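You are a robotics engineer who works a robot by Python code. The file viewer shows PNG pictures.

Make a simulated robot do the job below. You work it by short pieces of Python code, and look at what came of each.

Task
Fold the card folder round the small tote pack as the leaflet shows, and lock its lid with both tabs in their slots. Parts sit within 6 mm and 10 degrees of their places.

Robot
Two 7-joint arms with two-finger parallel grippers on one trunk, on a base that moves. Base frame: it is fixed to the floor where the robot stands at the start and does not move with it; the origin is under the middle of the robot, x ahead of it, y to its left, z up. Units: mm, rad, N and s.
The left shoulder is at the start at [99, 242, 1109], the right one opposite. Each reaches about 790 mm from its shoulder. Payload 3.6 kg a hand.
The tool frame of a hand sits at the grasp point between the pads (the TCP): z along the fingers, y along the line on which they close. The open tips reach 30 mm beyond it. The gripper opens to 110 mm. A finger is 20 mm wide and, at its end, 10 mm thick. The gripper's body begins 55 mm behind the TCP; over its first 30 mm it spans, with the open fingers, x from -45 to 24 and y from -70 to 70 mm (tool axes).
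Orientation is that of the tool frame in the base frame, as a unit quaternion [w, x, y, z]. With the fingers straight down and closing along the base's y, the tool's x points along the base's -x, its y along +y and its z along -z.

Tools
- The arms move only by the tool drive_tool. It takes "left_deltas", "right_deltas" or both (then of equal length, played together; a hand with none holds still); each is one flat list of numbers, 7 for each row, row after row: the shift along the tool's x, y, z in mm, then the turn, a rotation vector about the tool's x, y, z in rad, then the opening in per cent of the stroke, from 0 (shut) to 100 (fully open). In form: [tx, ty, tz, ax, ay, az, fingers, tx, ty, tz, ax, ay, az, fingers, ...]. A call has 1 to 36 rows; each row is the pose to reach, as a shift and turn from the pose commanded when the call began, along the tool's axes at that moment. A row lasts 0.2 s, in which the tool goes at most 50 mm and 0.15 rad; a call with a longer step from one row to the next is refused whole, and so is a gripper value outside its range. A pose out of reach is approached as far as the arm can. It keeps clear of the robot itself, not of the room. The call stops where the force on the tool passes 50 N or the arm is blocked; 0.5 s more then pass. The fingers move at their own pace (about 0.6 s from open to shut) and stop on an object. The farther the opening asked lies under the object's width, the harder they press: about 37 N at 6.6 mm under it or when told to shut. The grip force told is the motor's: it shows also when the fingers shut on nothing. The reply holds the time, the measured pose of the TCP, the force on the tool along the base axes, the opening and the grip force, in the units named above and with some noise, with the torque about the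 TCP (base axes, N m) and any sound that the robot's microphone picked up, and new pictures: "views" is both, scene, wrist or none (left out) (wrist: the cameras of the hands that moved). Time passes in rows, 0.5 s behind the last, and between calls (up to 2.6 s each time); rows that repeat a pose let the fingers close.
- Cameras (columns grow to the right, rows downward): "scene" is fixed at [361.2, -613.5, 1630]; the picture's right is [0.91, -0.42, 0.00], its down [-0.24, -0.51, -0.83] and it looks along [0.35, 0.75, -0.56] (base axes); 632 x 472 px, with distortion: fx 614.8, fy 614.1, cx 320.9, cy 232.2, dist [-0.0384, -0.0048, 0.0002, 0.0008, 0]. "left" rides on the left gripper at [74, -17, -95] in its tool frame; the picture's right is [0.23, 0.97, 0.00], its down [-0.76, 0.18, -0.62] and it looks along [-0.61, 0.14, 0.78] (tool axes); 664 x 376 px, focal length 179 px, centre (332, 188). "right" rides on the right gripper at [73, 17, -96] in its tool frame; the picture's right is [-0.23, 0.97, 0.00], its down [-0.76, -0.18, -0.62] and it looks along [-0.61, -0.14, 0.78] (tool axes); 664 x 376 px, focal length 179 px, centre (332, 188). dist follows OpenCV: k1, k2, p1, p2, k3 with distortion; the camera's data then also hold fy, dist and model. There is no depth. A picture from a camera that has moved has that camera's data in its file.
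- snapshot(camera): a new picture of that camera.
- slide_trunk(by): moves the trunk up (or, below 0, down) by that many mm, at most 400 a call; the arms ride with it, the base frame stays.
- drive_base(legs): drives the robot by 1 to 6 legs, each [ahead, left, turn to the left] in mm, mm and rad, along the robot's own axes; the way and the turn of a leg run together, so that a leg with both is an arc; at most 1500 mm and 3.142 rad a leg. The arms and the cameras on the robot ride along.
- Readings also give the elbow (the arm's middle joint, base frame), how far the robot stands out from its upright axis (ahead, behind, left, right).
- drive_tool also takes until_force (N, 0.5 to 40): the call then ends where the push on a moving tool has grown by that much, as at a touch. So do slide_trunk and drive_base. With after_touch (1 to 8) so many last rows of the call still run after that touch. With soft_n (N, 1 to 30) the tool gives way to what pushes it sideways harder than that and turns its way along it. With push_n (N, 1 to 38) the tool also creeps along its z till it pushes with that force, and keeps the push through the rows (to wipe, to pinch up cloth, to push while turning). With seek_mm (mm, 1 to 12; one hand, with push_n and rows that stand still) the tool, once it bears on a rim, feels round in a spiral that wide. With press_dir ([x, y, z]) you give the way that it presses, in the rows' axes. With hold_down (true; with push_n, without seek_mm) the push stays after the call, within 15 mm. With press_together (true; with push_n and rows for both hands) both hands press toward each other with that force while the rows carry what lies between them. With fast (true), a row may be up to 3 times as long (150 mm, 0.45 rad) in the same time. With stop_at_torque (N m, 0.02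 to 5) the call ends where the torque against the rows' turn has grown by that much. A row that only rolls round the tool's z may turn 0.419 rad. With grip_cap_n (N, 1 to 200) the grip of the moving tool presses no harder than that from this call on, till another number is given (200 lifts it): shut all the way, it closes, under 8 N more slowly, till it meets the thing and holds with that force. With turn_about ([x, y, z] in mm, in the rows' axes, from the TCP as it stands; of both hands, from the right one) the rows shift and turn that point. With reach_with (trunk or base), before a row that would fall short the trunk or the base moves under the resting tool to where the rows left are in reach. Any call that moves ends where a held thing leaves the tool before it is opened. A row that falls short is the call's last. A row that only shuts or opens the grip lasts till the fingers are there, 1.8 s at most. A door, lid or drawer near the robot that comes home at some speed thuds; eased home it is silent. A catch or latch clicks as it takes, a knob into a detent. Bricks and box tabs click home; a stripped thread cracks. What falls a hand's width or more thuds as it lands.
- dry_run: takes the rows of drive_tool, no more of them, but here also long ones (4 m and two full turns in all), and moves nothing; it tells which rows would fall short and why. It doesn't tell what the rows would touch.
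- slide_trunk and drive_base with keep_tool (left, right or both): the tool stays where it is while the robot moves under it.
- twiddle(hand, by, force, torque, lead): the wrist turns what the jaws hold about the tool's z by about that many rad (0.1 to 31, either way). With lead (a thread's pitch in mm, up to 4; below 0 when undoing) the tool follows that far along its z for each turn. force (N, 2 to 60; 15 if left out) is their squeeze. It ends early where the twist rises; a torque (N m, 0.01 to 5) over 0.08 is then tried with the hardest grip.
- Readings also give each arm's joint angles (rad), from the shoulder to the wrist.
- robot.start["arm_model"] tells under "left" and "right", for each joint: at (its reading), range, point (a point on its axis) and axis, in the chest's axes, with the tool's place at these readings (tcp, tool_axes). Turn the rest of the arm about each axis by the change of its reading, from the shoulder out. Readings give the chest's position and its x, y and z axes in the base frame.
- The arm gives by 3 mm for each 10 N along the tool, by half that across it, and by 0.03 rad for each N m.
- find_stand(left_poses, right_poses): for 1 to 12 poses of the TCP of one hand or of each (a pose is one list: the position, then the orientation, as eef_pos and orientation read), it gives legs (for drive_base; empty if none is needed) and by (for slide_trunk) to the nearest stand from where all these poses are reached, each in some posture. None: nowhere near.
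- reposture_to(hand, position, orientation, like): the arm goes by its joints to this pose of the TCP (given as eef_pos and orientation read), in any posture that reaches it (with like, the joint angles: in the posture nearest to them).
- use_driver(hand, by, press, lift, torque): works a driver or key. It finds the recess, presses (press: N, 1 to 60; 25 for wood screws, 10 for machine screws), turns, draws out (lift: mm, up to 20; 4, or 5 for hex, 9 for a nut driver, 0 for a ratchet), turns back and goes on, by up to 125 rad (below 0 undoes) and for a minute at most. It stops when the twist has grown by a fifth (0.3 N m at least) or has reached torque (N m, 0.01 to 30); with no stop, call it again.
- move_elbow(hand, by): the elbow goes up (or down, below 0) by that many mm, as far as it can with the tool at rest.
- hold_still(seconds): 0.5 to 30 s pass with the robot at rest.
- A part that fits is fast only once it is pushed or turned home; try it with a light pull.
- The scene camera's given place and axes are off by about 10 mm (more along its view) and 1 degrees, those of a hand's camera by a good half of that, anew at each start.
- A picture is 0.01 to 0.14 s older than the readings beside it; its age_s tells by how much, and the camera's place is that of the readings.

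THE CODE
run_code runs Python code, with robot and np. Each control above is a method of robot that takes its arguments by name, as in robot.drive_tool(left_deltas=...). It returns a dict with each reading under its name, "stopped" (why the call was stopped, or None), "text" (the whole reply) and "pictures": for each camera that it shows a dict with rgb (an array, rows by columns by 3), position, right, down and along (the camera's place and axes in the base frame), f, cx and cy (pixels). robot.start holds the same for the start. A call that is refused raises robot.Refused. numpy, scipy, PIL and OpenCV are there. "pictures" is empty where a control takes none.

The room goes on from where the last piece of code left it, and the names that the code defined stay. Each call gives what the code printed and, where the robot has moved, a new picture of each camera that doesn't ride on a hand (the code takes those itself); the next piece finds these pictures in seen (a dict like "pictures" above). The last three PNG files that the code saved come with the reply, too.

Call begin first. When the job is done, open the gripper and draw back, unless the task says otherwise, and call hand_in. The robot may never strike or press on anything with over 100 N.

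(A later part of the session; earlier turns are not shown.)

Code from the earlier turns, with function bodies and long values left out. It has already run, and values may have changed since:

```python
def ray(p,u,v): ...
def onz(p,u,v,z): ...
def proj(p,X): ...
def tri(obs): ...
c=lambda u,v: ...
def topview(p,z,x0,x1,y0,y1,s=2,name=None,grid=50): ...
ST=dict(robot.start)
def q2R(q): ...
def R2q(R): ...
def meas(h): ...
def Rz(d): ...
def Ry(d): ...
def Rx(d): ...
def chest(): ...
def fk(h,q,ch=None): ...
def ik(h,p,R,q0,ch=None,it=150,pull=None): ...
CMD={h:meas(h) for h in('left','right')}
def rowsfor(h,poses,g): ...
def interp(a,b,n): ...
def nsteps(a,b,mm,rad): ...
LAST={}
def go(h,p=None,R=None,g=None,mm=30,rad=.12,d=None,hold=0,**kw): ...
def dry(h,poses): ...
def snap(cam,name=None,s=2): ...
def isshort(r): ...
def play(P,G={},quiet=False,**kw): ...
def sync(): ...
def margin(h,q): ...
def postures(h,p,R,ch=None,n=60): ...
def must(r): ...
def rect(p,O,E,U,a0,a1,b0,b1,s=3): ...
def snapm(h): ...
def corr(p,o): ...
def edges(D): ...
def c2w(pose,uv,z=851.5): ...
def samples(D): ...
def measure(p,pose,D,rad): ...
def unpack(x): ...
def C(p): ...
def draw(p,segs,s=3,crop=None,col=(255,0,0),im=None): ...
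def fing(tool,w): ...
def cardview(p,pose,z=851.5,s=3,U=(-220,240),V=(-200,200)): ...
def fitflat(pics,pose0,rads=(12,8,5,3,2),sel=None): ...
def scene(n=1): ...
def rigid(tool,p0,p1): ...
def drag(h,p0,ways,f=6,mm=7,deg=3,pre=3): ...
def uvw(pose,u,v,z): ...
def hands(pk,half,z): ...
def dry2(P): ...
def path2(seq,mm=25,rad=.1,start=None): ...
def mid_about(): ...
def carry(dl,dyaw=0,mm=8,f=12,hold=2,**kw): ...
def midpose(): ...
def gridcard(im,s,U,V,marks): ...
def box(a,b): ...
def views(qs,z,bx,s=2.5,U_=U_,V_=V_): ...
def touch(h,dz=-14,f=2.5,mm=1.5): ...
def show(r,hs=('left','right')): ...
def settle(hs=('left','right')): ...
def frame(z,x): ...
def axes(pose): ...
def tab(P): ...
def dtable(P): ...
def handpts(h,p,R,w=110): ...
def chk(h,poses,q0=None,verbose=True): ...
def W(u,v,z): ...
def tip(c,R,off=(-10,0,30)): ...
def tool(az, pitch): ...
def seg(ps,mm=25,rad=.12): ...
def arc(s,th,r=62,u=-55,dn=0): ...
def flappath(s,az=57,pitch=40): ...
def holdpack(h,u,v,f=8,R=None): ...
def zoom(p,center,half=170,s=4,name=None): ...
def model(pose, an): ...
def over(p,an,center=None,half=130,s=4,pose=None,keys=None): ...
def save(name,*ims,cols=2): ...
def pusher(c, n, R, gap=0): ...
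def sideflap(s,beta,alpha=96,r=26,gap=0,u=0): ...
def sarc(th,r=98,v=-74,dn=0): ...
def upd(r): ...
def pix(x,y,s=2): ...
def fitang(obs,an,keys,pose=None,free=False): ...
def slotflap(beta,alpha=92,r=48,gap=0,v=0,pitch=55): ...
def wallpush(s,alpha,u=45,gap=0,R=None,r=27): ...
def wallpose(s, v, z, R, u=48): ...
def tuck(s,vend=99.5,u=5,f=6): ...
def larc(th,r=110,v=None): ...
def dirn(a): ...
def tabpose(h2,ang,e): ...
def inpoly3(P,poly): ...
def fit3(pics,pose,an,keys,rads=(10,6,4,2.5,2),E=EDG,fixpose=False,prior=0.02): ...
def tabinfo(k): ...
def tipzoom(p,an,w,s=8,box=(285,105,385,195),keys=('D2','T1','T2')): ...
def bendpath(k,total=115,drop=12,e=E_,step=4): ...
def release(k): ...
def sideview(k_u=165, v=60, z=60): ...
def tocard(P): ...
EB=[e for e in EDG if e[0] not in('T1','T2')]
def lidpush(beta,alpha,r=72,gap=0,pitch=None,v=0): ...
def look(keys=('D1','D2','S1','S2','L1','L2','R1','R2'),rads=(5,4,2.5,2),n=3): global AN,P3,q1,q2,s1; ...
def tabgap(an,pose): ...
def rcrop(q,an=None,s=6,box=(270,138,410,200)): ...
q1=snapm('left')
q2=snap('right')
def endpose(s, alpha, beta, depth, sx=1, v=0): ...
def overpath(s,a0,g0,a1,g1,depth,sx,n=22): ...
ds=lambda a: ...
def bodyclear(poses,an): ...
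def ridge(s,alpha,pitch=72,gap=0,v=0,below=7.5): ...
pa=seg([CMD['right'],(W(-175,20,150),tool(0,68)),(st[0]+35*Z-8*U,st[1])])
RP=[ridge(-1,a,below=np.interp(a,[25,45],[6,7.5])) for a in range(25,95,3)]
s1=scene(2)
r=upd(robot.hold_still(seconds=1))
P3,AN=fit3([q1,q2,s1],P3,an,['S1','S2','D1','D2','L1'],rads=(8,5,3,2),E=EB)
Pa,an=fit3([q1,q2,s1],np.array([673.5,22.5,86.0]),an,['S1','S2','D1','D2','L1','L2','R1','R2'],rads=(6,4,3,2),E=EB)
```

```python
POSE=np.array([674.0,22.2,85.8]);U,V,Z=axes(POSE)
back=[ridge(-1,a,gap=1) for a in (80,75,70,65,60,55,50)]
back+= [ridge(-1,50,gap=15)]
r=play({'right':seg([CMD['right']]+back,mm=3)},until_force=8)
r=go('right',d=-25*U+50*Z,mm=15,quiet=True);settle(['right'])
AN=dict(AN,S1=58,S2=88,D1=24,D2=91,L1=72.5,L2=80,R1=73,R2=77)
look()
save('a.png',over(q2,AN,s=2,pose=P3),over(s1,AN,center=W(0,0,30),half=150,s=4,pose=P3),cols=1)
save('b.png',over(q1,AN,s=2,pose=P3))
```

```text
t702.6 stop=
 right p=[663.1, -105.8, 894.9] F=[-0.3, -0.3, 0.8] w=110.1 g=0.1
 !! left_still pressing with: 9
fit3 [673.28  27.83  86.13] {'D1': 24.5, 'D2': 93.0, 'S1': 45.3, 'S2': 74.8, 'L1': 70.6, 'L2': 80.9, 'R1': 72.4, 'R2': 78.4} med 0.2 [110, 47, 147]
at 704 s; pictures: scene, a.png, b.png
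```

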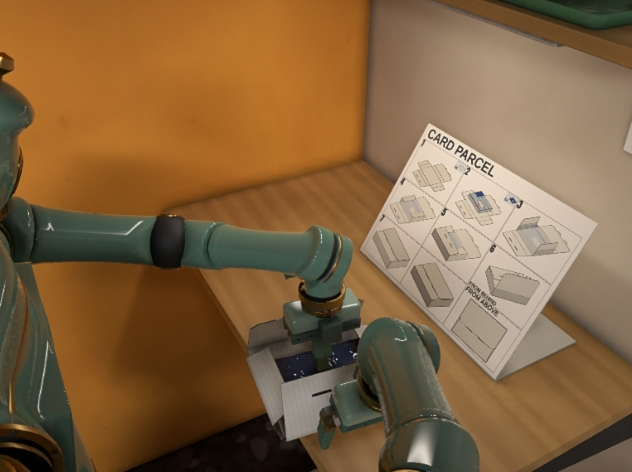

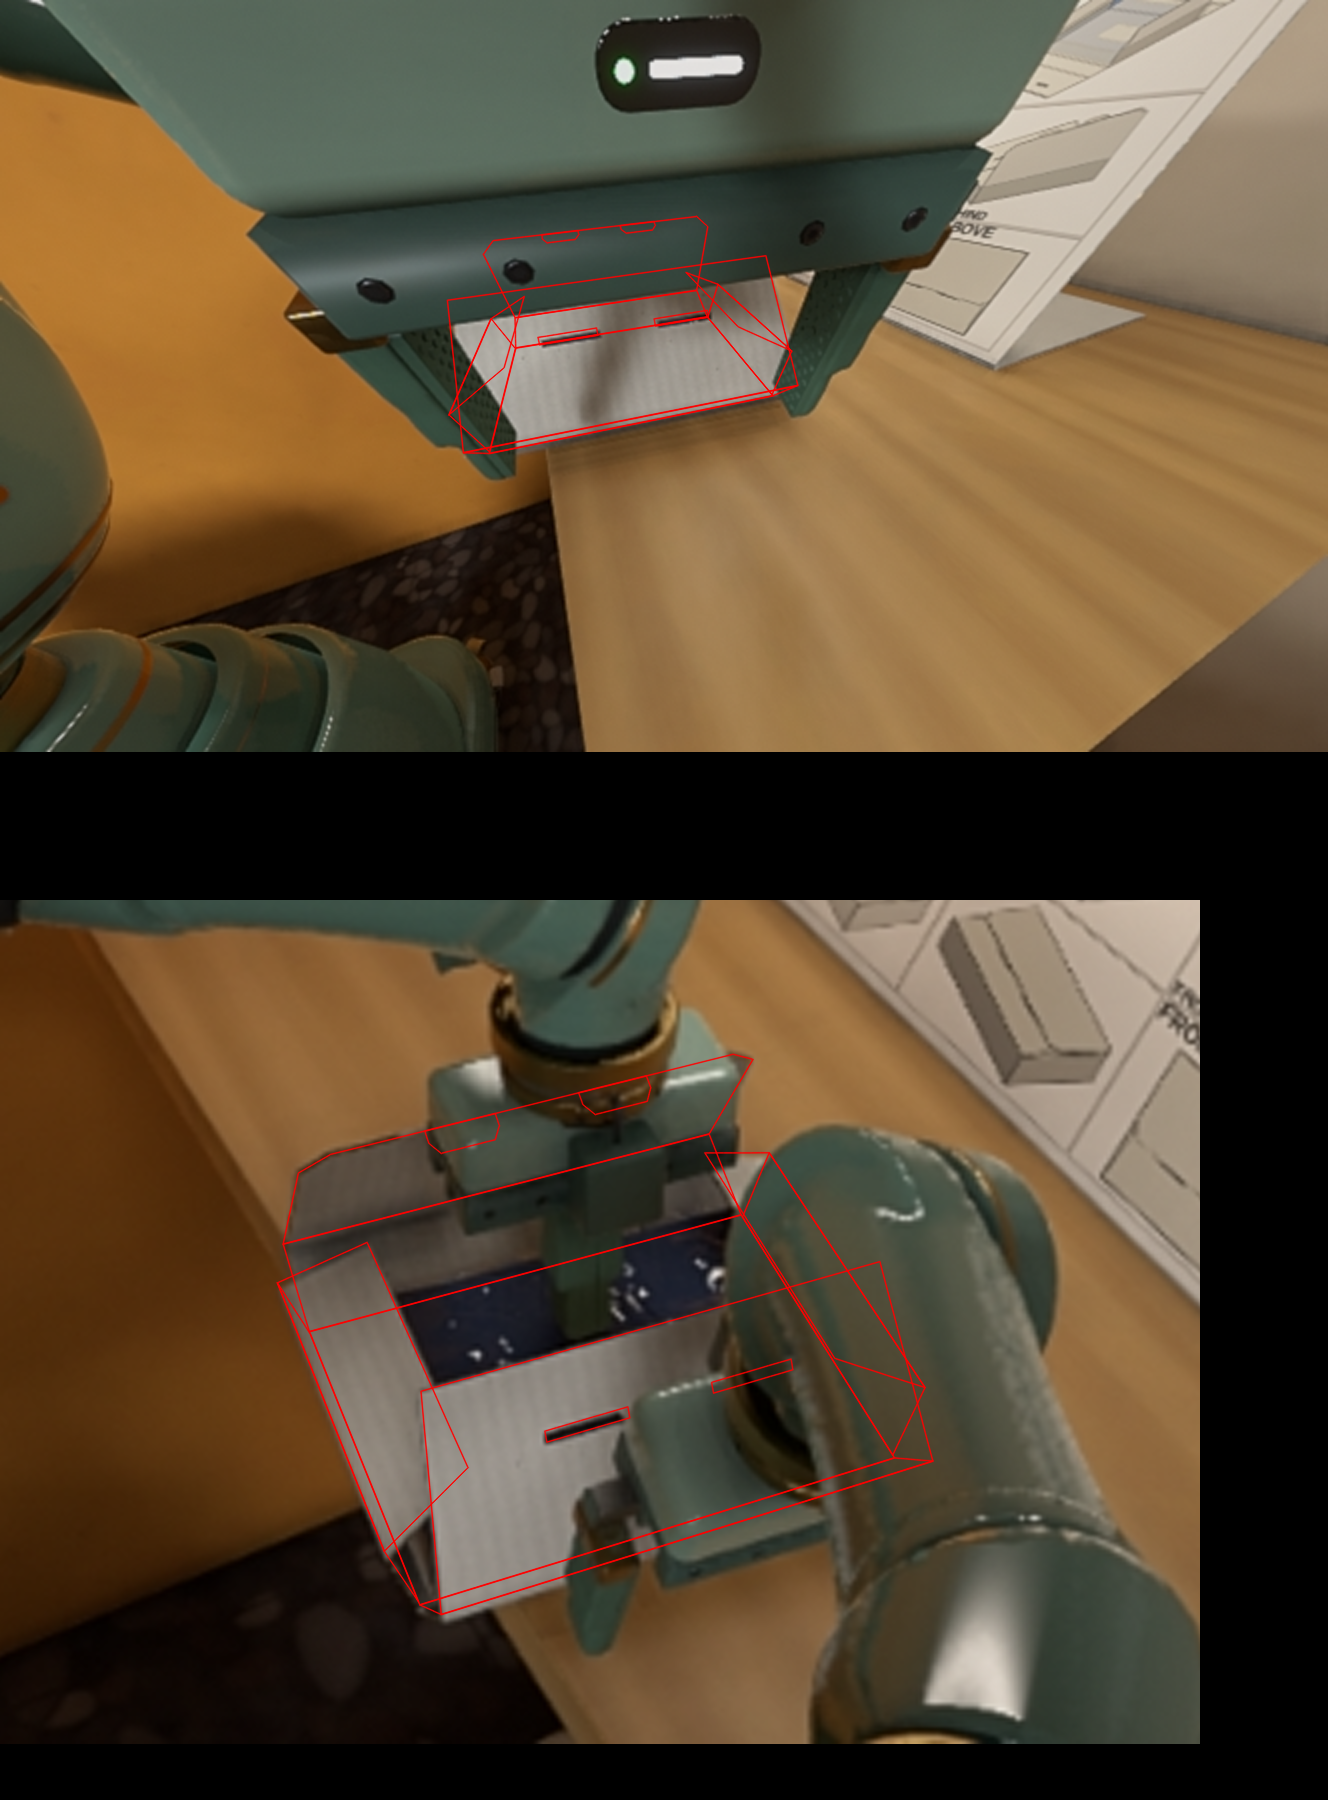

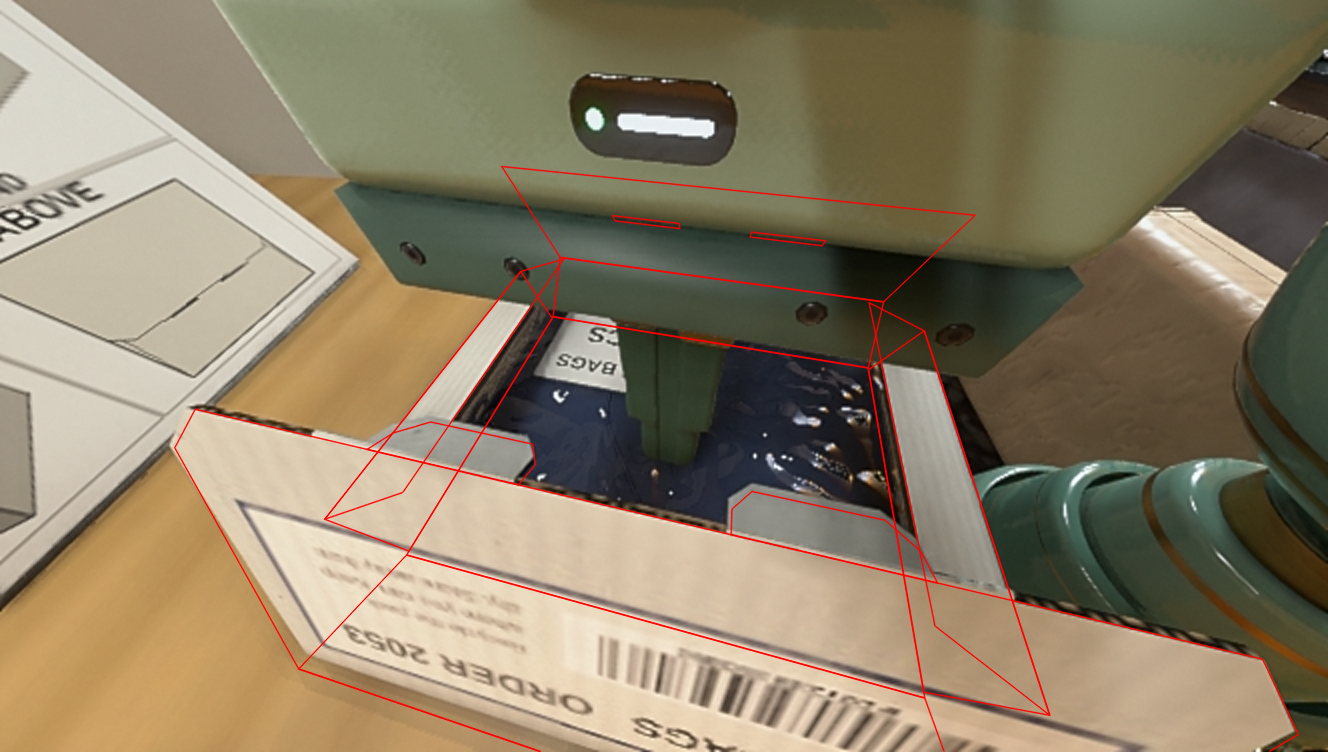

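```python
a=CMD['right'];mid=(W(-175,20,150),tool(0,68))
VIEW_R=(W(-150,130,165),pa[0][1])
path=seg([a,mid,VIEW_R],mm=20)
chk('right',path)
play({'right':path},quiet=True);settle(['right'])
look()
save('a.png',over(q2,AN,center=W(0,0,30),half=110,s=5,pose=P3),over(s1,AN,center=W(0,0,30),half=130,s=4,pose=P3),cols=1)
```

```text
right err 3.1 margin 0.03 clear arm/hand/wall [162. 148. 715.] q [ 2.41  0.68 -2.18  2.48  1.65 -1.01  1.44] elbow [ 476. -432. 1315.]
fit3 [672.48  20.93  85.98] {'D1': 23.4, 'D2': 92.4, 'S1': 49.0, 'S2': 75.4, 'L1': 72.7, 'L2': 77.8, 'R1': 73.2, 'R2': 77.1} med 0.33 [91, 220, 98]
at 707 s; pictures: scene, a.png
```

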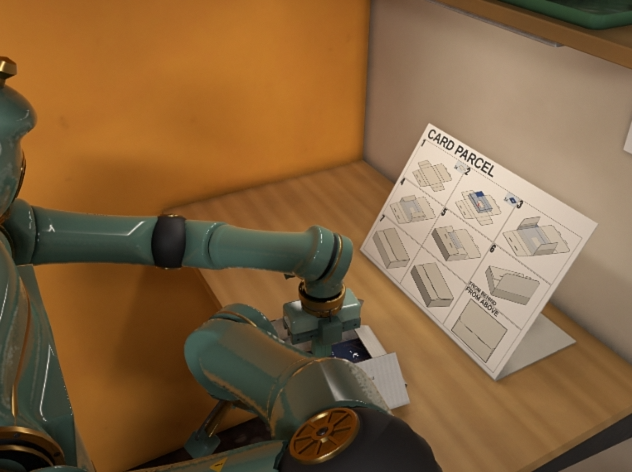

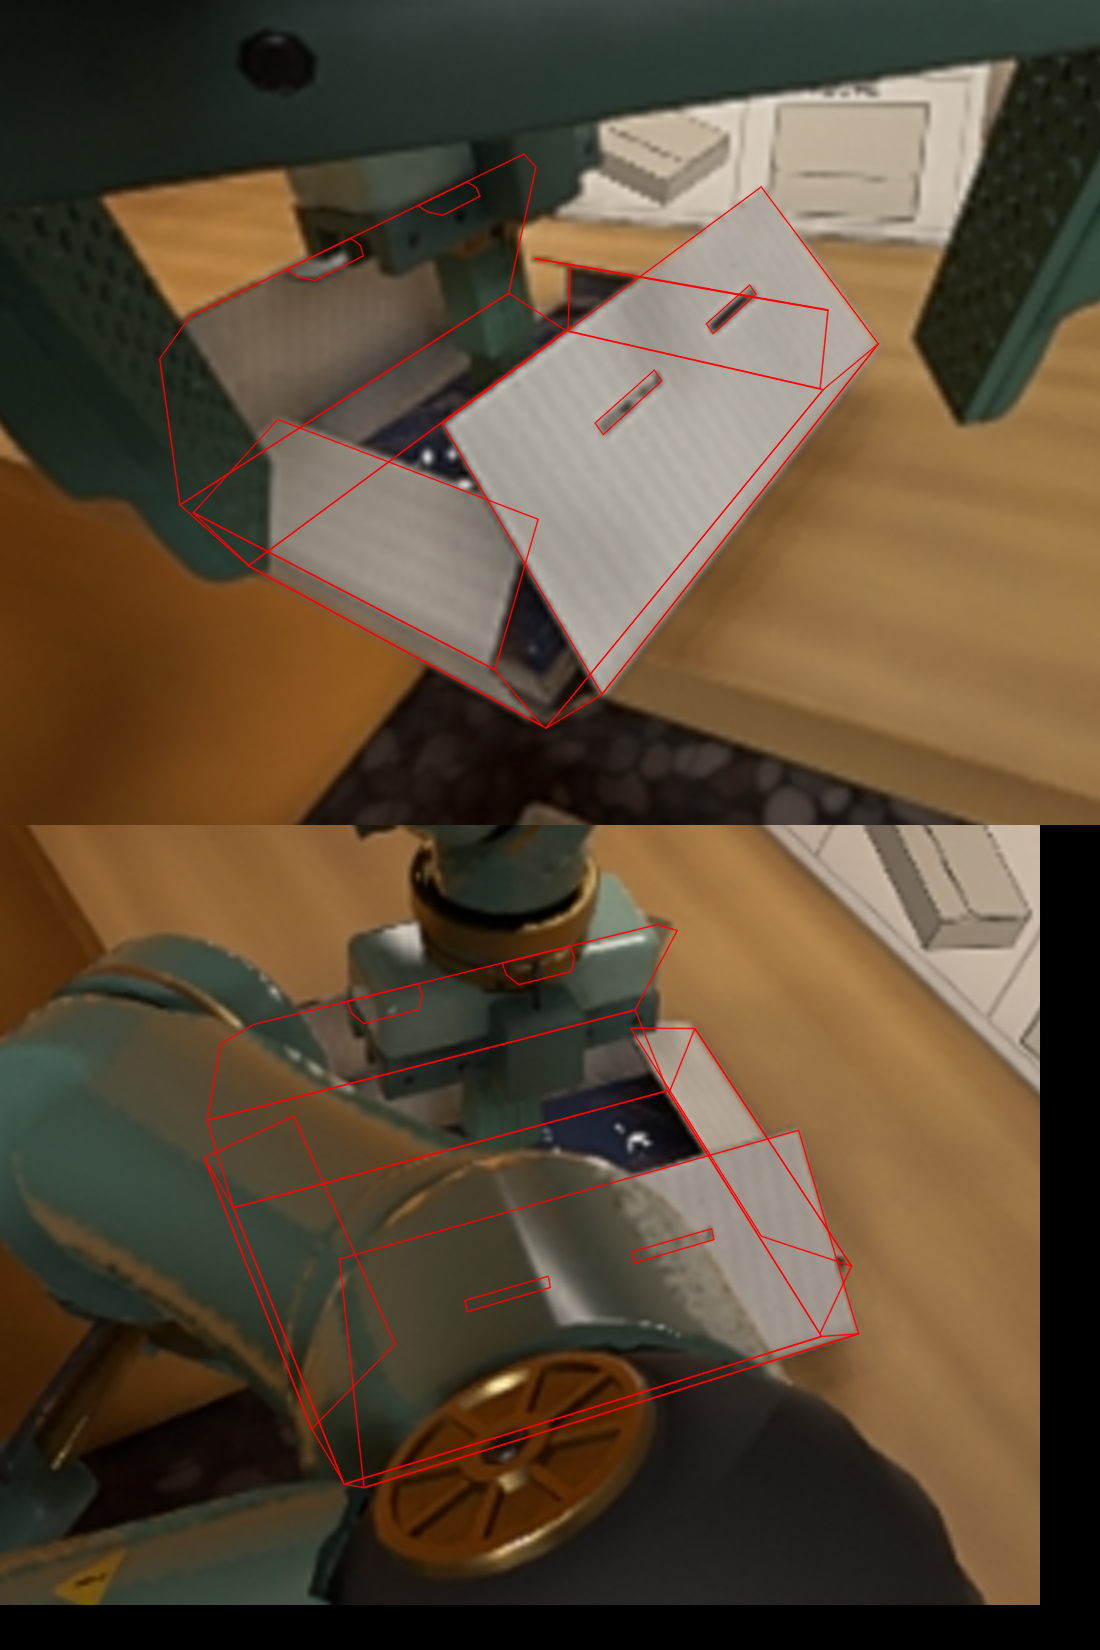

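```python
POSE=np.array([672.8,21.2,86.0]);U,V,Z=axes(POSE)
CMD['left']=meas('left')
go('left',d=[0,0,10],mm=5,quiet=True)
go('left',W(33,0,68),mm=8,quiet=True,hold=1)
touch('left',-14)
r=play({'left':[CMD['left']]*5},push_n=13,hold_down=True)
print(tocard(meas('left')[0]))
def corner(s,alpha,beta,tau,w,gw=0,gt=0,v=0):
    e=s*U;hw=40.5 if s>0 else 38.5;a,b,t=np.radians([alpha,beta,tau])
    d1=e*np.cos(a)+Z*np.sin(a);n1=e*np.sin(a)-Z*np.cos(a);n2=e*np.sin(b)-Z*np.cos(b)
    rg=W(s*73.8,v,1)+hw*d1;z=-e*np.sin(t)-Z*np.cos(t);ein=-e*np.cos(t)+Z*np.sin(t)
    d=(((1+gw)*n1+w*ein)@n2-(1+gt))/(d1@n2)
    Ao=rg-d*d1+(1+gw)*n1
    return (Ao+w/2*ein-30*z,frame(z,V))
WR=32
CR=[corner(-1,a,a+90,90-a+np.interp(a,[52,90],[17,24]),WR) for a in np.linspace(52,90,20)]
c0=(CR[0][0]-35*CR[0][1][:,2],CR[0][1])
c00=(c0[0]+60*Z-15*U,c0[1])
pa=seg([CMD['right'],(W(-190,40,165),frame(U*.6-Z*.8,V*.8-U*.5)),c00,c0],mm=20)
chk('right',pa+CR);print(len(pa))
dry('right',pa)
for p,R in [c00,c0]+CR[::4]+CR[-1:]: print(tocard(p).round(1), tocard(handpts('right',p,R)).min(0).round(),tocard(handpts('right',p,R)).max(0).round())
```

```text
t710.6 stop=stopped in row 6 (left hand): the force on the tool changed by as much as w
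 left p=[674.2, 54.9, 909.0] F=[0.6, -0.5, 0.5] w=0.1 g=29.0
t711.9 stop=
 left p=[674.2, 55.0, 909.0] F=[0.42, 0.35, 10.93] w=0.1 g=29.0
 !! left_still pressing with: 13
[[33.82  0.96 59.  ]]
right err 0.3 margin 0.09 clear arm/hand/wall [ 68.  29. 678.] q [ 2.18  0.27 -2.47  1.7   2.52 -0.52  1.03] elbow [ 543. -314. 1272.]
14
every row is in reach
[[-152.2    0.   134.5]] [-262.  -45.  109.] [-157.   95.  241.]
[[-137.2    0.    74.5]] [-247.  -45.   49.] [-142.   95.  181.]
[[-108.5    0.    54.5]] [-218.  -45.   29.] [-113.   95.  161.]
[[-101.2    0.    57.8]] [-211.  -45.   42.] [-96.  95. 167.]
[[-93.6   0.   60.1]] [-202.  -45.   54.] [-78.  95. 170.]
[[-85.8  -0.   61.5]] [-192.  -45.   66.] [-61.  95. 175.]
[[-78.1   0.   61.8]] [-180.  -45.   76.] [-43.  95. 179.]
[[-72.4   0.   61.4]] [-171.  -45.   83.] [-31.  95. 181.]
at 712 s; pictures: scene
```

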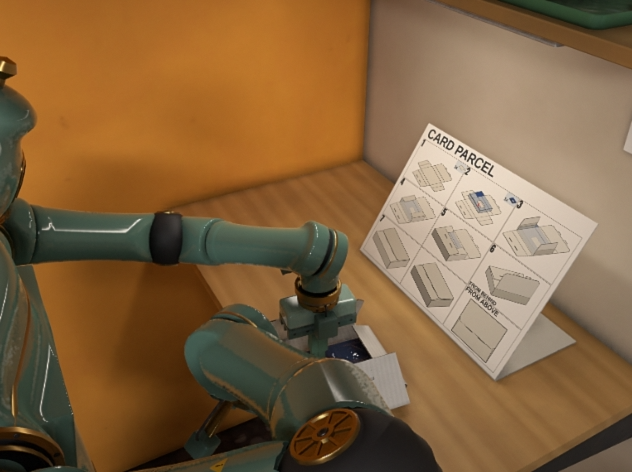

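```python
play({'right':pa+[pa[-1]]},{'right':WR/1.1});settle(['right'])
print(tocard(meas('right')[0]),tocard(c0[0]))
look()
save('a.png',over(q2,AN,s=2,pose=P3),over(s1,AN,center=W(0,0,30),half=130,s=4,pose=P3),cols=1)
```

```text
t715.1 stop=
 right p=[662.8, -116.4, 923.6] F=[0.9, 0.6, -0.1] w=32.2 g=0.0
 !! left_still pressing with: 13
[[-137.96    0.38   73.7 ]] [[-137.21    0.     74.53]]
fit3 [674.11  23.11  86.16] {'D1': 22.2, 'D2': 93.1, 'S1': 47.1, 'S2': 77.0, 'L1': 69.0, 'L2': 82.9, 'R1': 76.7, 'R2': 73.1} med 0.35 [109, 63, 203]
at 716 s; pictures: scene, a.png
```

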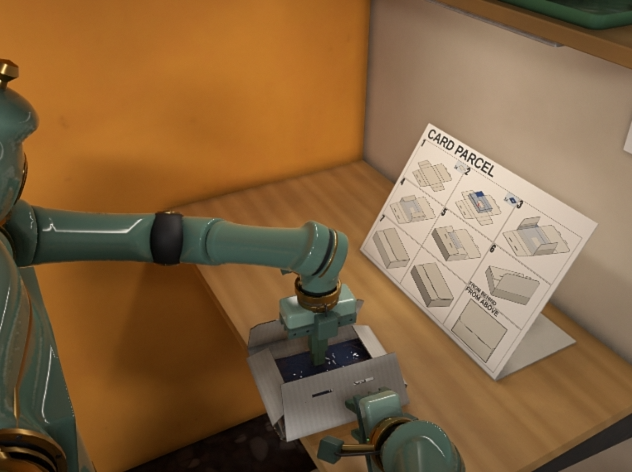

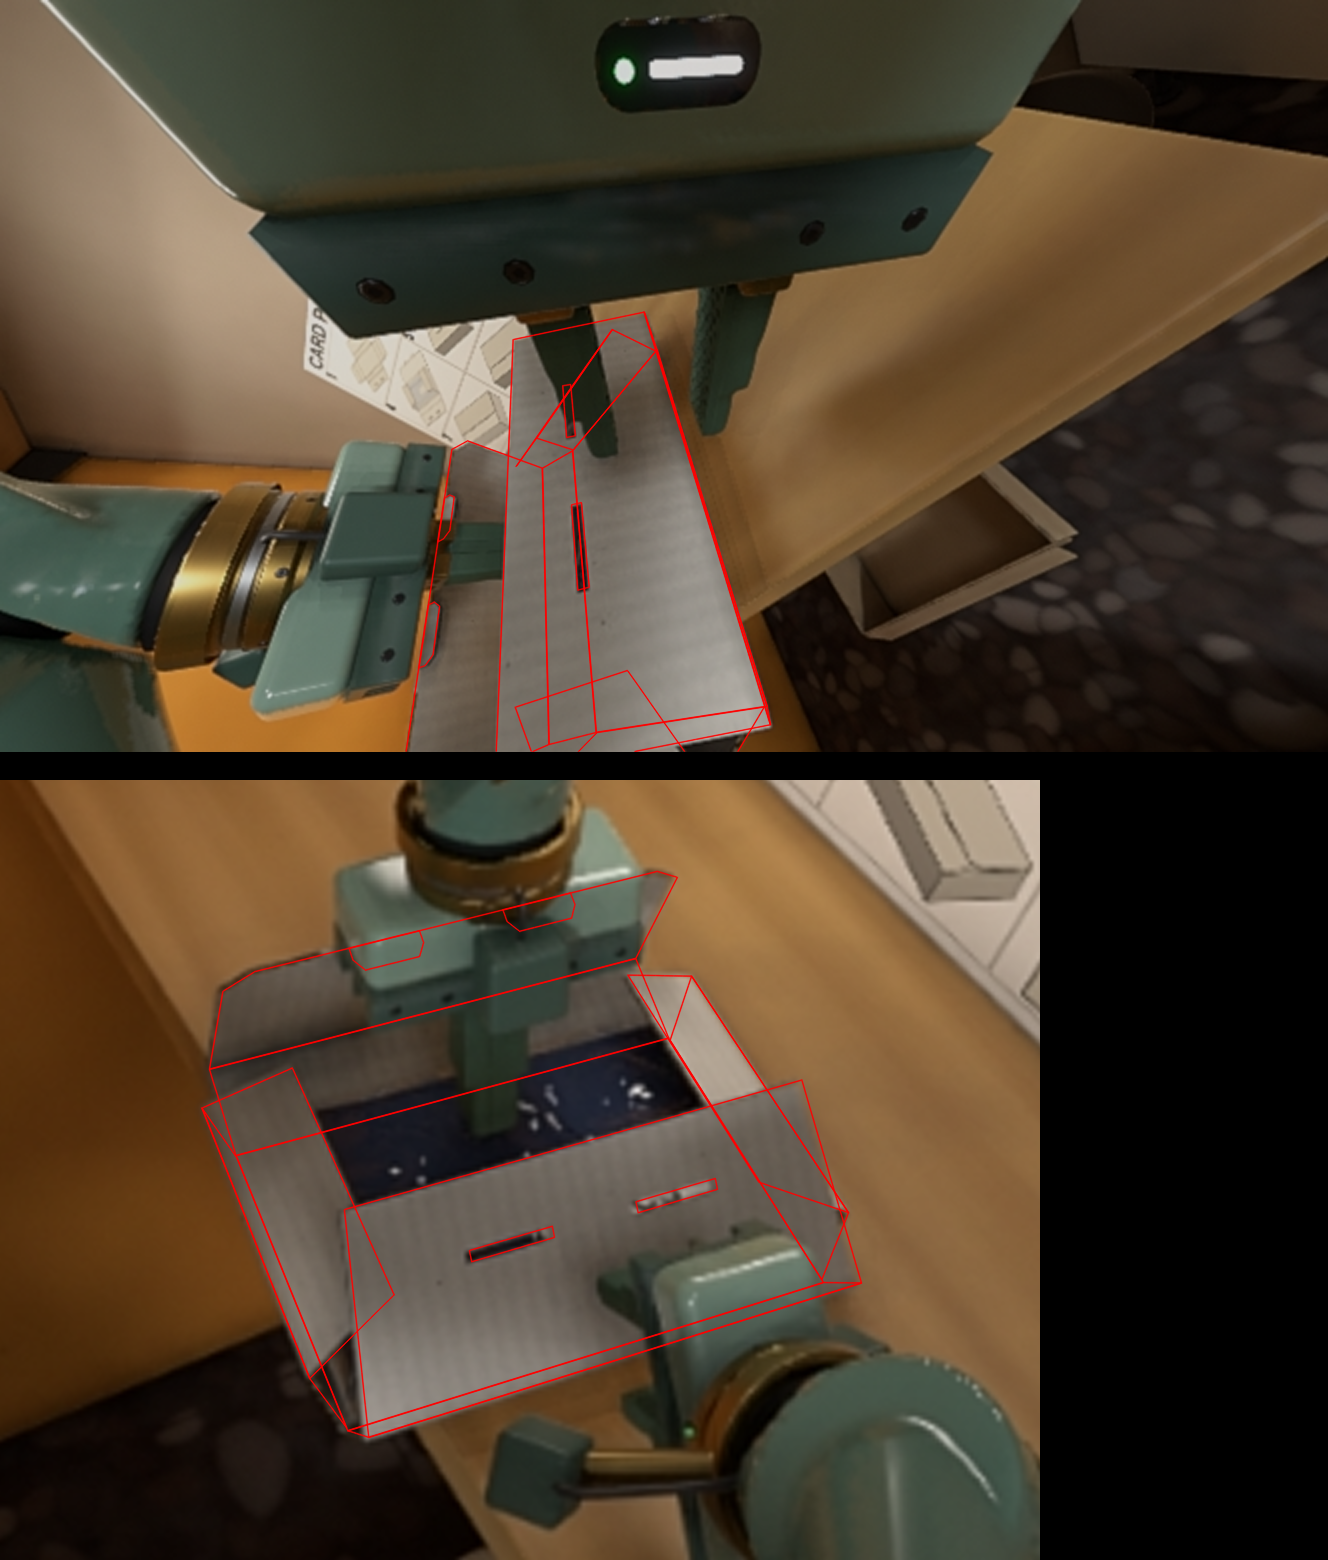

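```python
POSE=np.array([673.6,22.4,86.1]);U,V,Z=axes(POSE)
def cR(a,gw=0,gt=0): return corner(-1,a,a+90,90-a+np.interp(a,[52,90],[17,24]),WR,gw,gt)
r=play({'right':seg([CMD['right'],cR(52)],mm=3)+[cR(52)]},until_force=5)
r=play({'right':[cR(a) for a in np.arange(54,80.1,2)]+[cR(80)]*2},until_force=7)
print(tocard(meas('right')[0]),tocard(cR(80)[0]))
r=upd(robot.hold_still(seconds=1));show(r)
AN.update(S1=80,S2=90,L1=80,L2=88,R1=80,R2=88)
look()
save('a.png',over(q2,AN,s=2,pose=P3),over(s1,AN,center=W(0,0,30),half=130,s=4,pose=P3),cols=1)
```

```text
t718.6 stop=stopped in row 12 (right hand): the force on the tool changed by as much as
 right p=[666.2, -92.3, 909.0] F=[-0.4, -0.9, 0.0] w=32.2 g=0.1
 !! left_still pressing with: 13
t719.5 stop=stopped in row 1 (right hand): the force on the tool changed by as much as 
 right p=[666.6, -91.9, 908.9] F=[-0.3, -0.3, 1.0] w=32.2 g=0.2
 !! left_still pressing with: 13
[[-114.51   -0.79   58.9 ]] [[-81.97  -0.    61.75]]
t720.5 stop=
 left p=[674.0, 54.8, 909.0] F=[-0.49, 0.76, 12.65] w=0.1 g=29.1
 right p=[666.8, -91.4, 907.5] F=[0.19, -0.15, -0.36] w=32.2 g=0.1
 !! left_still pressing with: 13
fit3 [674.24  24.48  86.27] {'D1': 23.1, 'D2': 93.3, 'S1': 63.0, 'S2': 107.2, 'L1': 68.7, 'L2': 104.2, 'R1': 76.5, 'R2': 73.5} med 0.38 [106, 73, 185]
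at 721 s; pictures: scene, a.png
```

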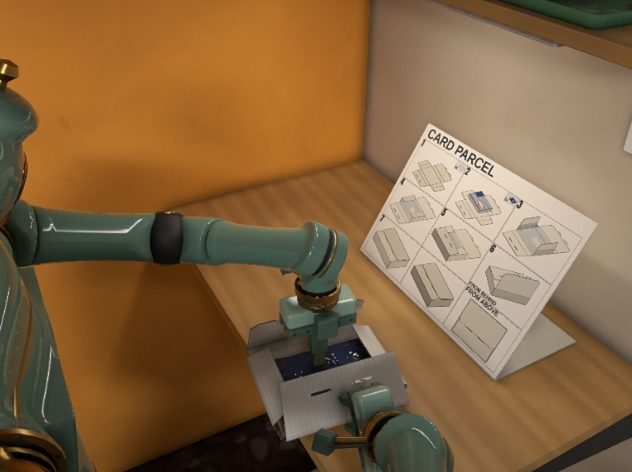

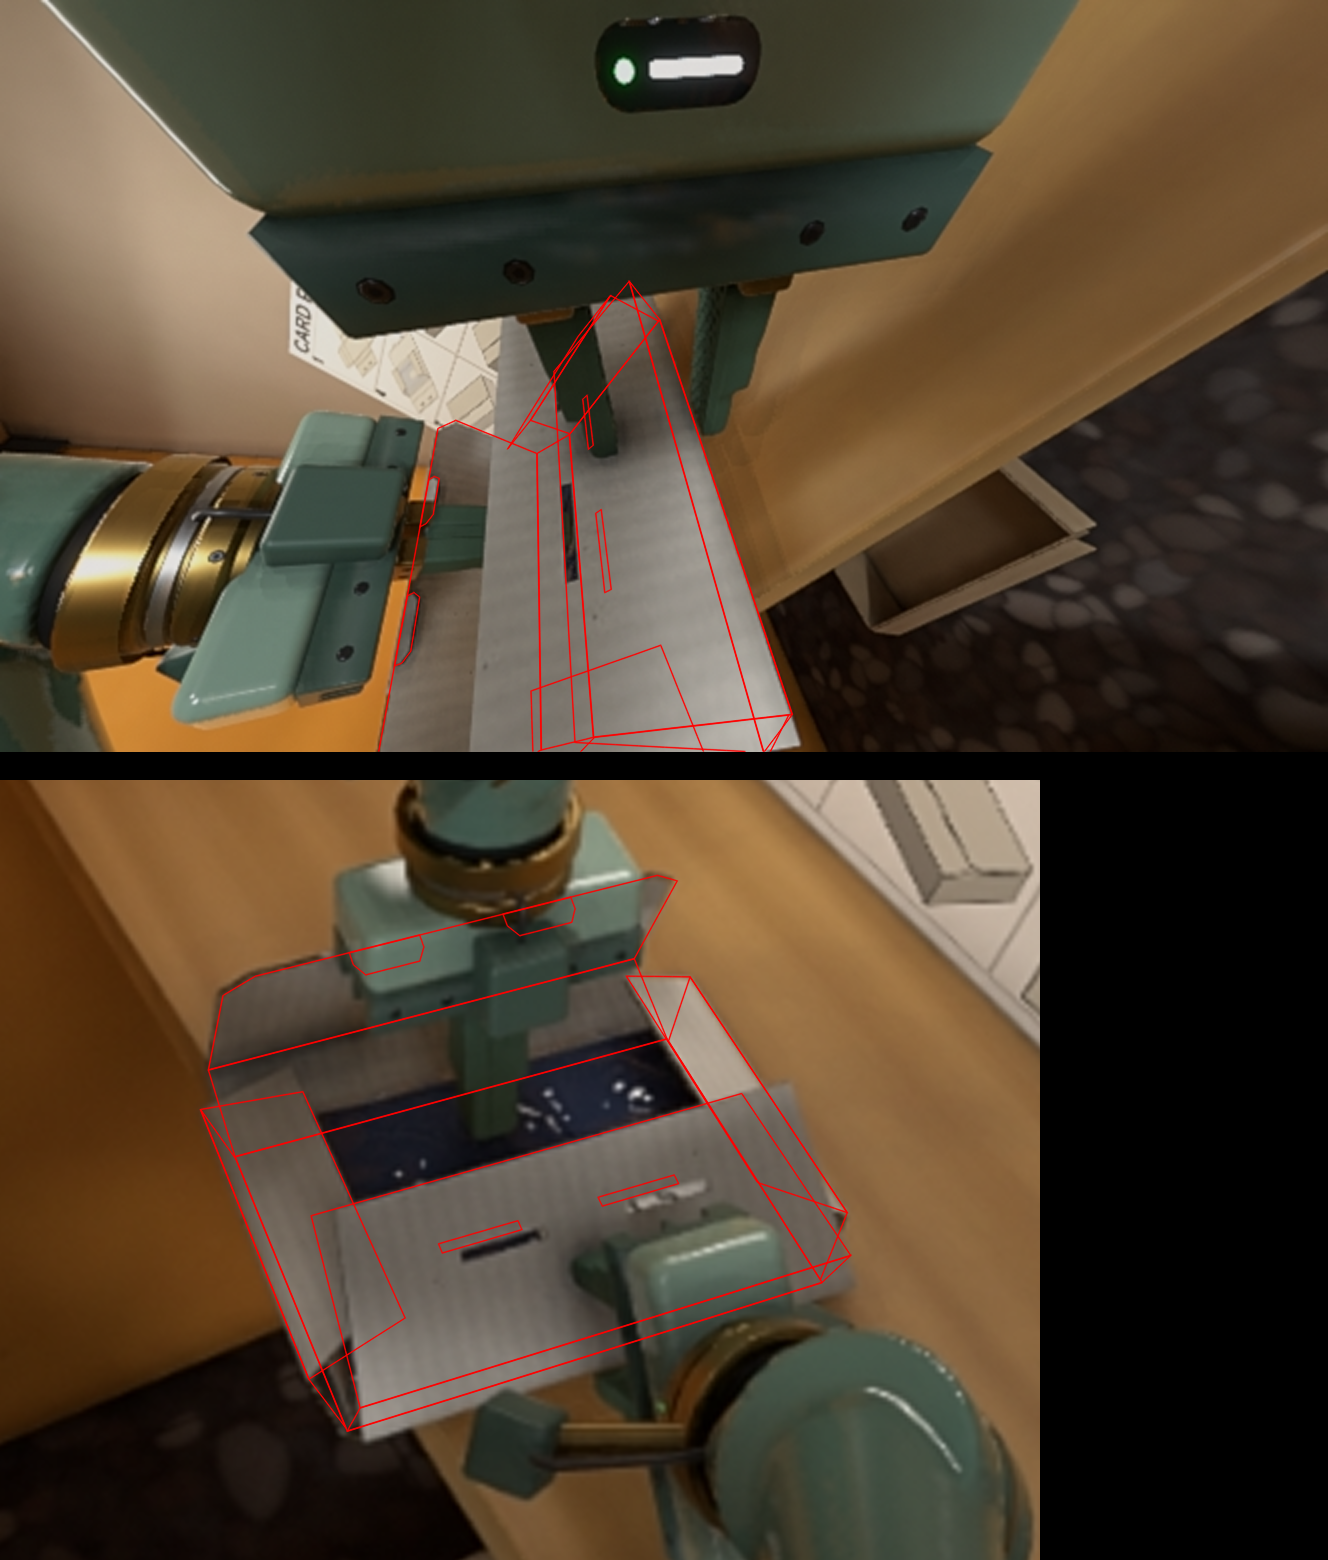

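```python
print(LAST['r']['text'])
print(ST['right_joint angles'], ST['right_elbow'])
AN.update(S1=50,S2=80,L1=71,L2=80,R1=75,R2=75)
P3,AN=fit3([q1,q2,s1],POSE,AN,['S1','S2','D1','D2'],rads=(6,4,3,2),E=EB)
save('a.png',over(q2,AN,s=2,pose=P3),over(s1,AN,center=W(0,0,30),half=130,s=4,pose=P3),cols=1)
```

```text
t: 719.5
left_eef_pos: [674.0, 54.9, 909.0]
left_orientation: [0.0, 0.731, 0.682, 0.0]
left_wrist_force: [0.9, -1.1, 12.0]
left_still pressing with: 13
left_wrist_torque: [-0.02, 0.02, 0.0]
left_grip_width: 0.1
left_finger_force: 29.1
left_joint angles: [1.285, 0.223, -1.101, 1.471, 1.939, -2.342, 0.227]
left_elbow: [500.0, 275.1, 1033.5]
right_eef_pos: [666.6, -91.9, 908.9]
right_orientation: [0.015, 0.029, 0.886, 0.462]
right_wrist_force: [-0.3, -0.3, 1.0]
right_wrist_torque: [0.02, -0.01, 0.01]
right_grip_width: 32.2
right_finger_force: 0.2
right_joint angles: [1.616, 0.833, -1.859, 1.765, 2.461, -0.555, 0.579]
right_elbow: [496.8, -462.5, 1119.7]
right joints allow a turn about the tool's z of: [2.793, -4.014]
trunk travel left (down, up): [-276.0, 487.0]
robot x, y, heading: [152.6, -32.6, 0.071]
stands out: [581.0, 293.0, 358.0, 527.0]
chest position: [217.0, -29.2, 1163.3]
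chest axes: [[0.983, 0.0702, -0.1696], [-0.0711, 0.9975, 0.0003], [0.1692, 0.0118, 0.9855]]
stops so far: 1
stopped in row 1 (right hand): the force on the tool changed by as much as was asked; the commanded pose now lies on the row's line, as far along as the tool got
[1.614, 0.833, -1.859, 1.765, 2.463, -0.555, 0.578] [496.8, -462.5, 1119.7]
fit3 [673.71  22.93  86.49] {'S1': 48.8, 'S2': 79.2, 'D1': 22.8, 'D2': 92.4} med 0.37 [101, 67, 202]
at 721 s; pictures: a.png
```

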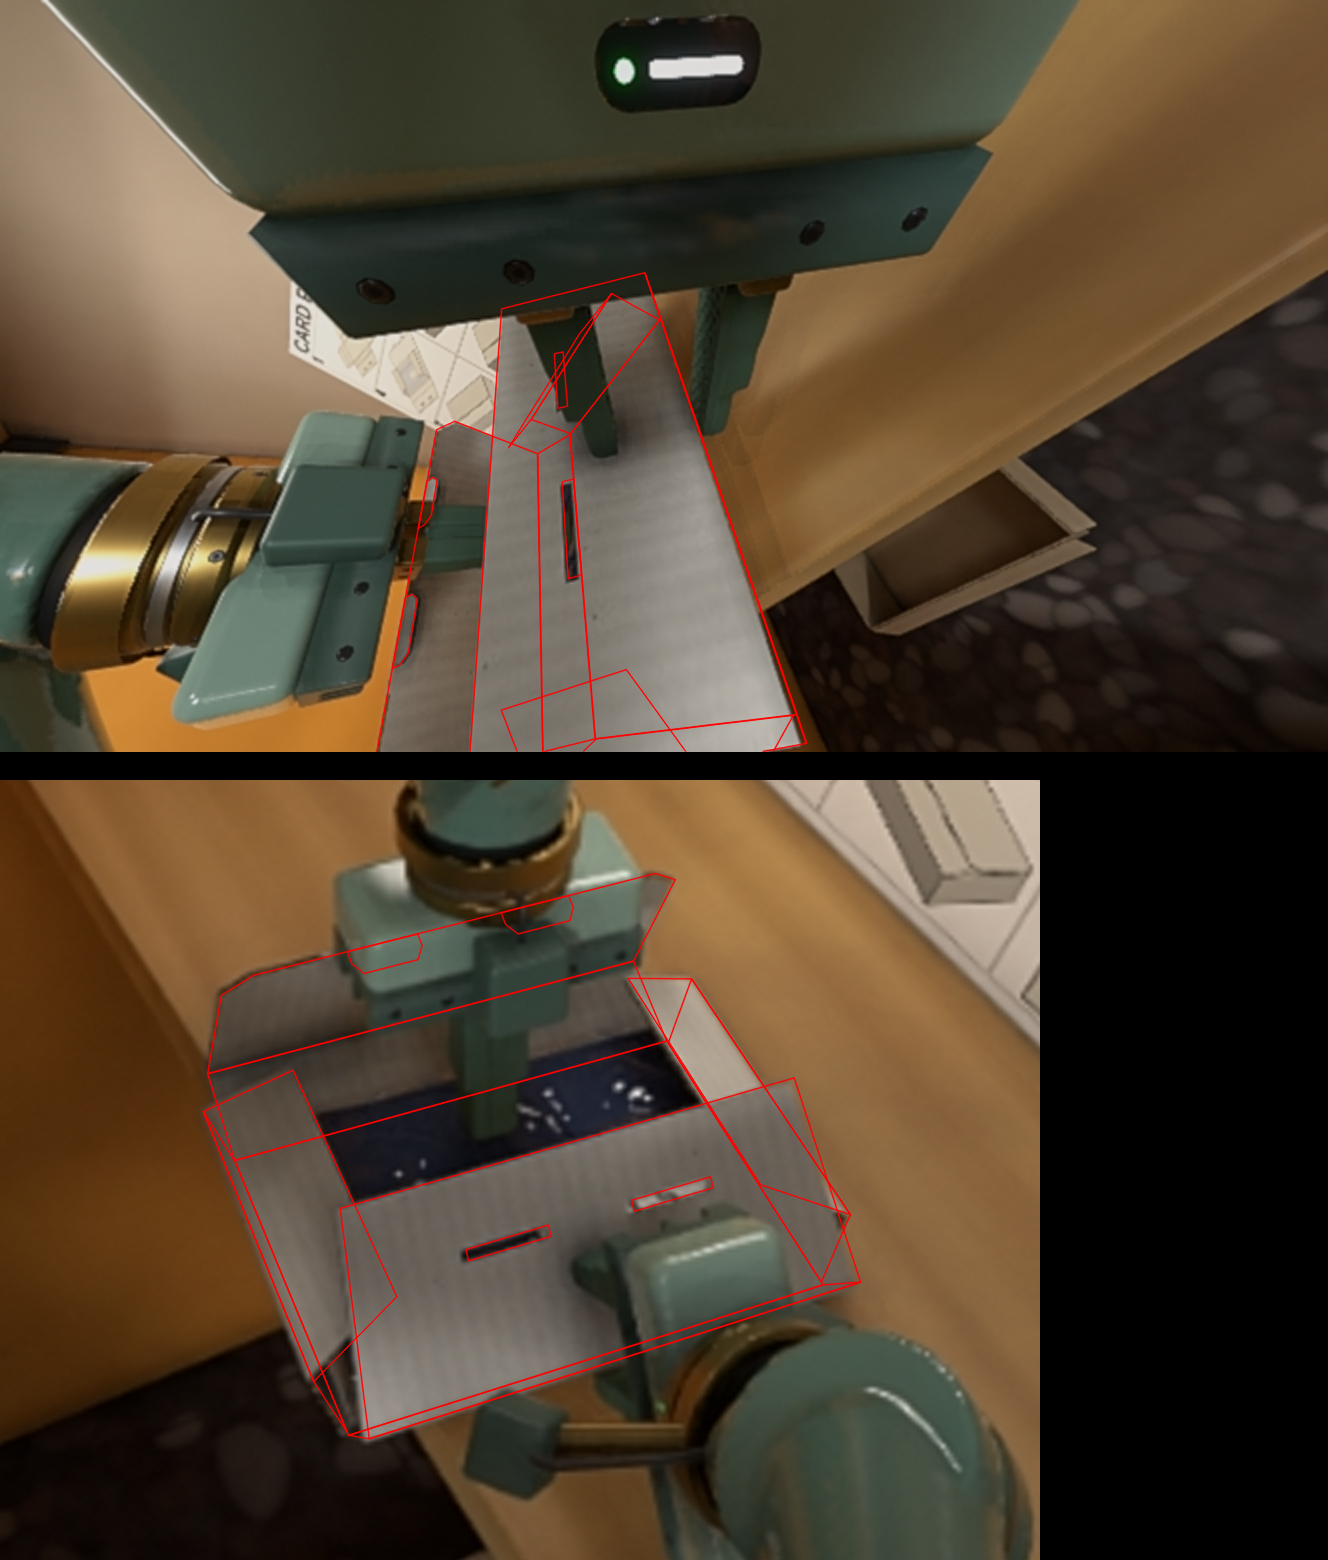

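```python
POSE=np.array([673.6,22.7,86.2]);U,V,Z=axes(POSE)
settle(['right']);p,R=CMD['right']
t=cR(52,gw=8,gt=0)
p1=p-6*R[:,2];p2=t[0]-14*t[1][:,2]
r=play({'right':seg([(p,R),(p1,R),(p2,t[1]),t],mm=3)+[t]},until_force=5)
if not r['stopped']:
    r=play({'right':[cR(52,gw=g) for g in (6,4,2,0)]+[cR(a) for a in np.arange(54,80.1,2)]+[cR(80)]*2},until_force=7)
print(tocard(meas('right')[0]),tocard(cR(80)[0]))
r=upd(robot.hold_still(seconds=1));show(r)
AN.update(S1=80,S2=90,L1=80,L2=88,R1=80,R2=88)
look()
save('a.png',over(q2,AN,s=2,pose=P3),over(s1,AN,center=W(0,0,30),half=130,s=4,pose=P3),cols=1)
```

```text
t723.4 stop=
 right p=[664.7, -91.3, 902.0] F=[0.1, -0.3, 0.2] w=32.2 g=0.2
 !! left_still pressing with: 13
t727.6 stop=
 right p=[667.1, -59.8, 912.4] F=[0.92, -2.93, 1.51] w=32.4 g=0.8
 !! left_still pressing with: 13
[[-82.75   1.02  62.4 ]] [[-81.97  -0.    61.75]]
t728.6 stop=
 left p=[674.2, 55.0, 909.0] F=[-2.75, 2.58, 11.78] w=0.1 g=28.7
 right p=[667.1, -59.8, 912.4] F=[0.36, -3.04, 1.67] w=32.4 g=0.5
 !! left_still pressing with: 13
fit3 [674.    23.37  86.19] {'D1': 22.5, 'D2': 93.0, 'S1': 78.8, 'S2': 86.9, 'L1': 73.4, 'L2': 101.9, 'R1': 79.3, 'R2': 95.1} med 0.31 [94, 155, 179]
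at 729 s; pictures: scene, a.png
```

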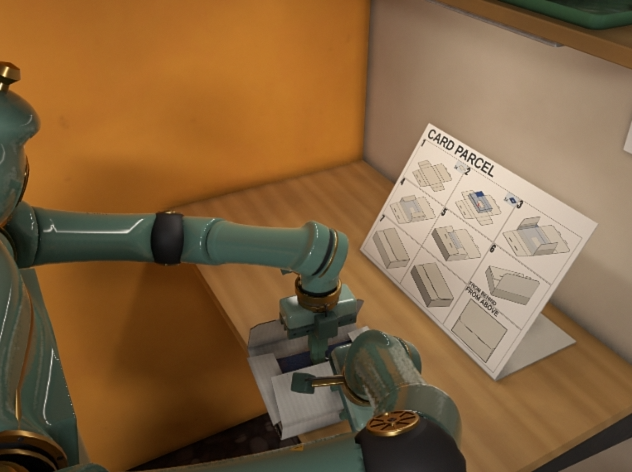

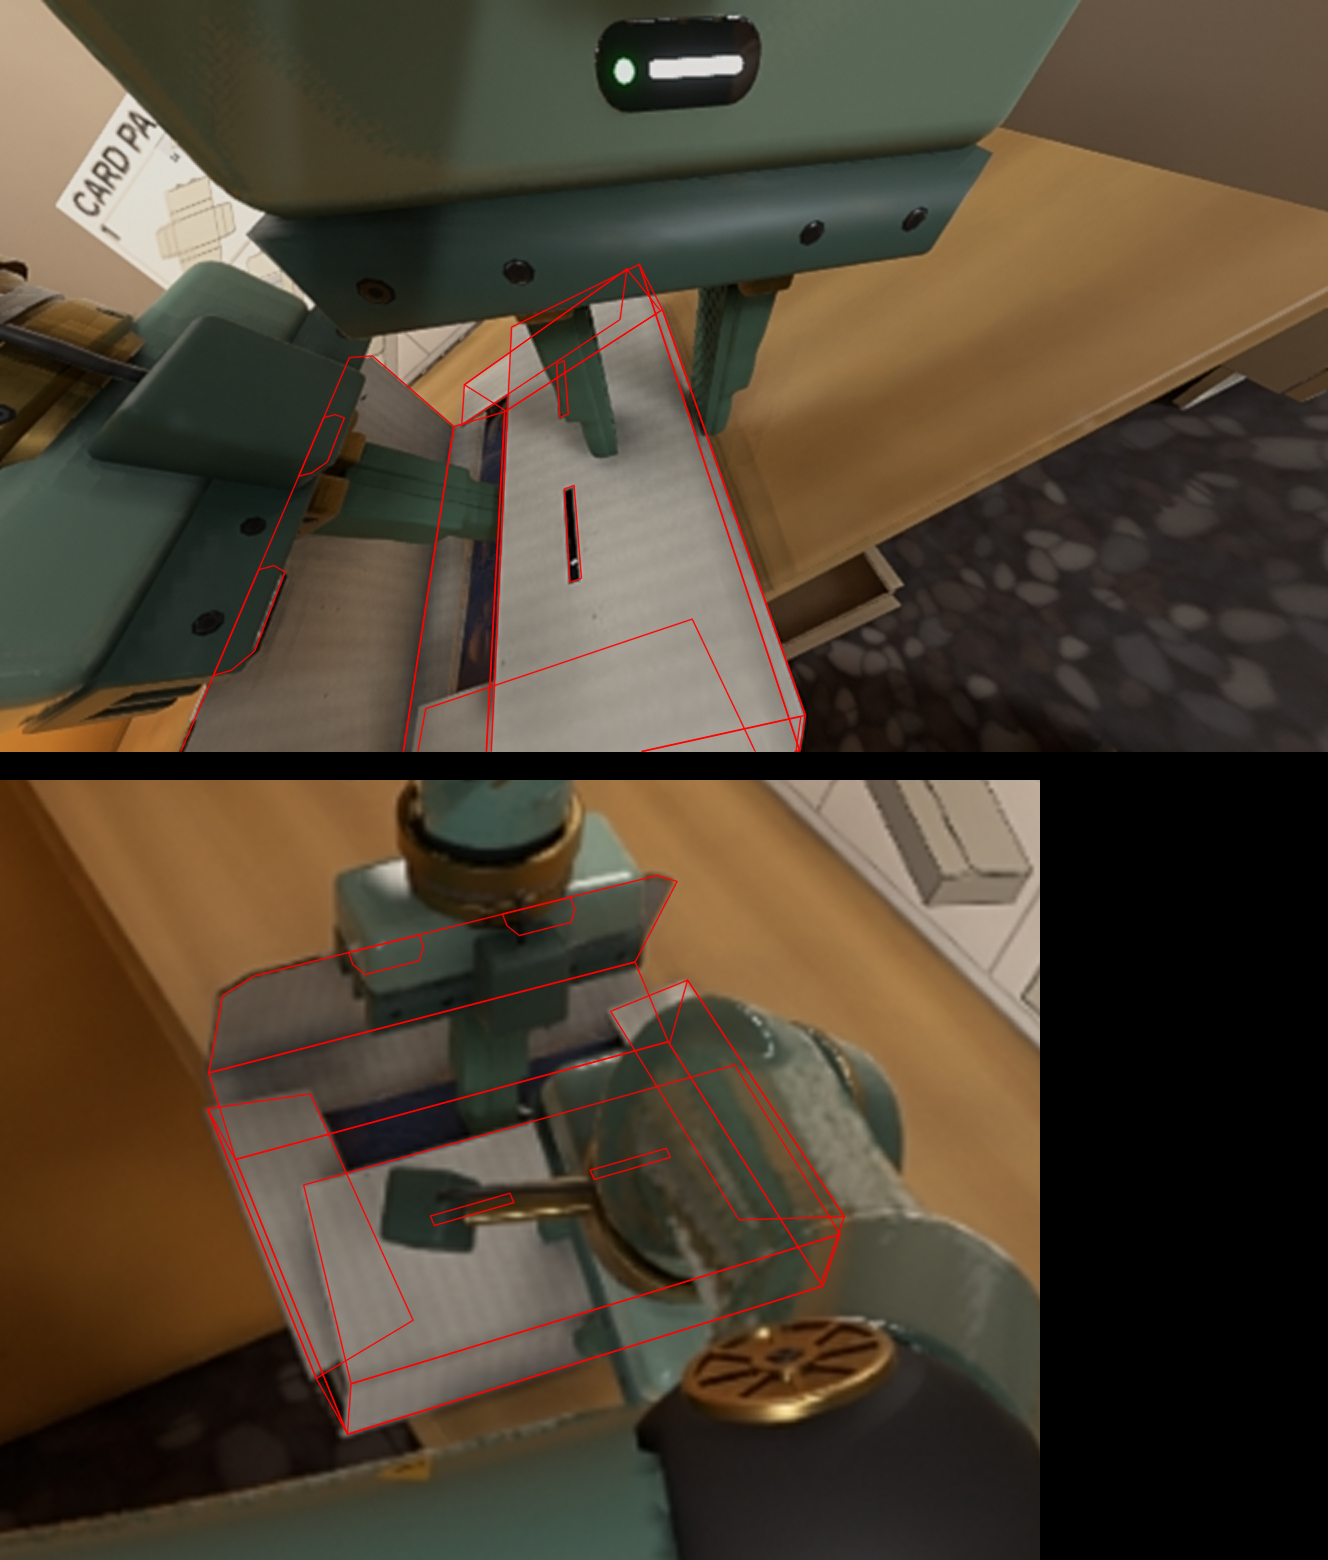

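```python
POSE=np.array([673.8,23.1,86.2]);U,V,Z=axes(POSE)
r=play({'right':[cR(a,gt=-np.interp(a,[80,90],[0,1])) for a in np.arange(81,90.1,1)]+[cR(90,gt=-1)]*2},until_force=5)
print(tocard(meas('right')[0]),tocard(cR(90,gt=-1)[0]))
r=upd(robot.hold_still(seconds=1));show(r)
AN.update(S1=89,S2=89,L1=76,L2=103,R1=80,R2=99)
look()
save('a.png',over(q2,AN,s=2,pose=P3),over(s1,AN,center=W(0,0,30),half=130,s=4,pose=P3),cols=1)
save('b.png',over(q1,AN,s=2,pose=P3))
```

```text
t731.2 stop=
 right p=[668.9, -48.8, 913.2] F=[0.11, -1.45, 1.75] w=32.4 g=1.0
 !! left_still pressing with: 13
[[-72.07   0.12  63.2 ]] [[-72.39   0.    60.4 ]]
t732.2 stop=
 left p=[674.3, 55.3, 909.0] F=[-2.35, 1.61, 12.23] w=0.1 g=28.6
 right p=[668.9, -48.8, 913.2] F=[-0.05, -2.25, 2.45] w=32.4 g=0.6
 !! left_still pressing with: 13
fit3 [674.14  23.21  86.16] {'D1': 23.1, 'D2': 92.2, 'S1': 89.2, 'S2': 85.4, 'L1': 77.0, 'L2': 98.0, 'R1': 83.4, 'R2': 96.1} med 0.29 [114, 142, 117]
at 732 s; pictures: scene, a.png, b.png
```

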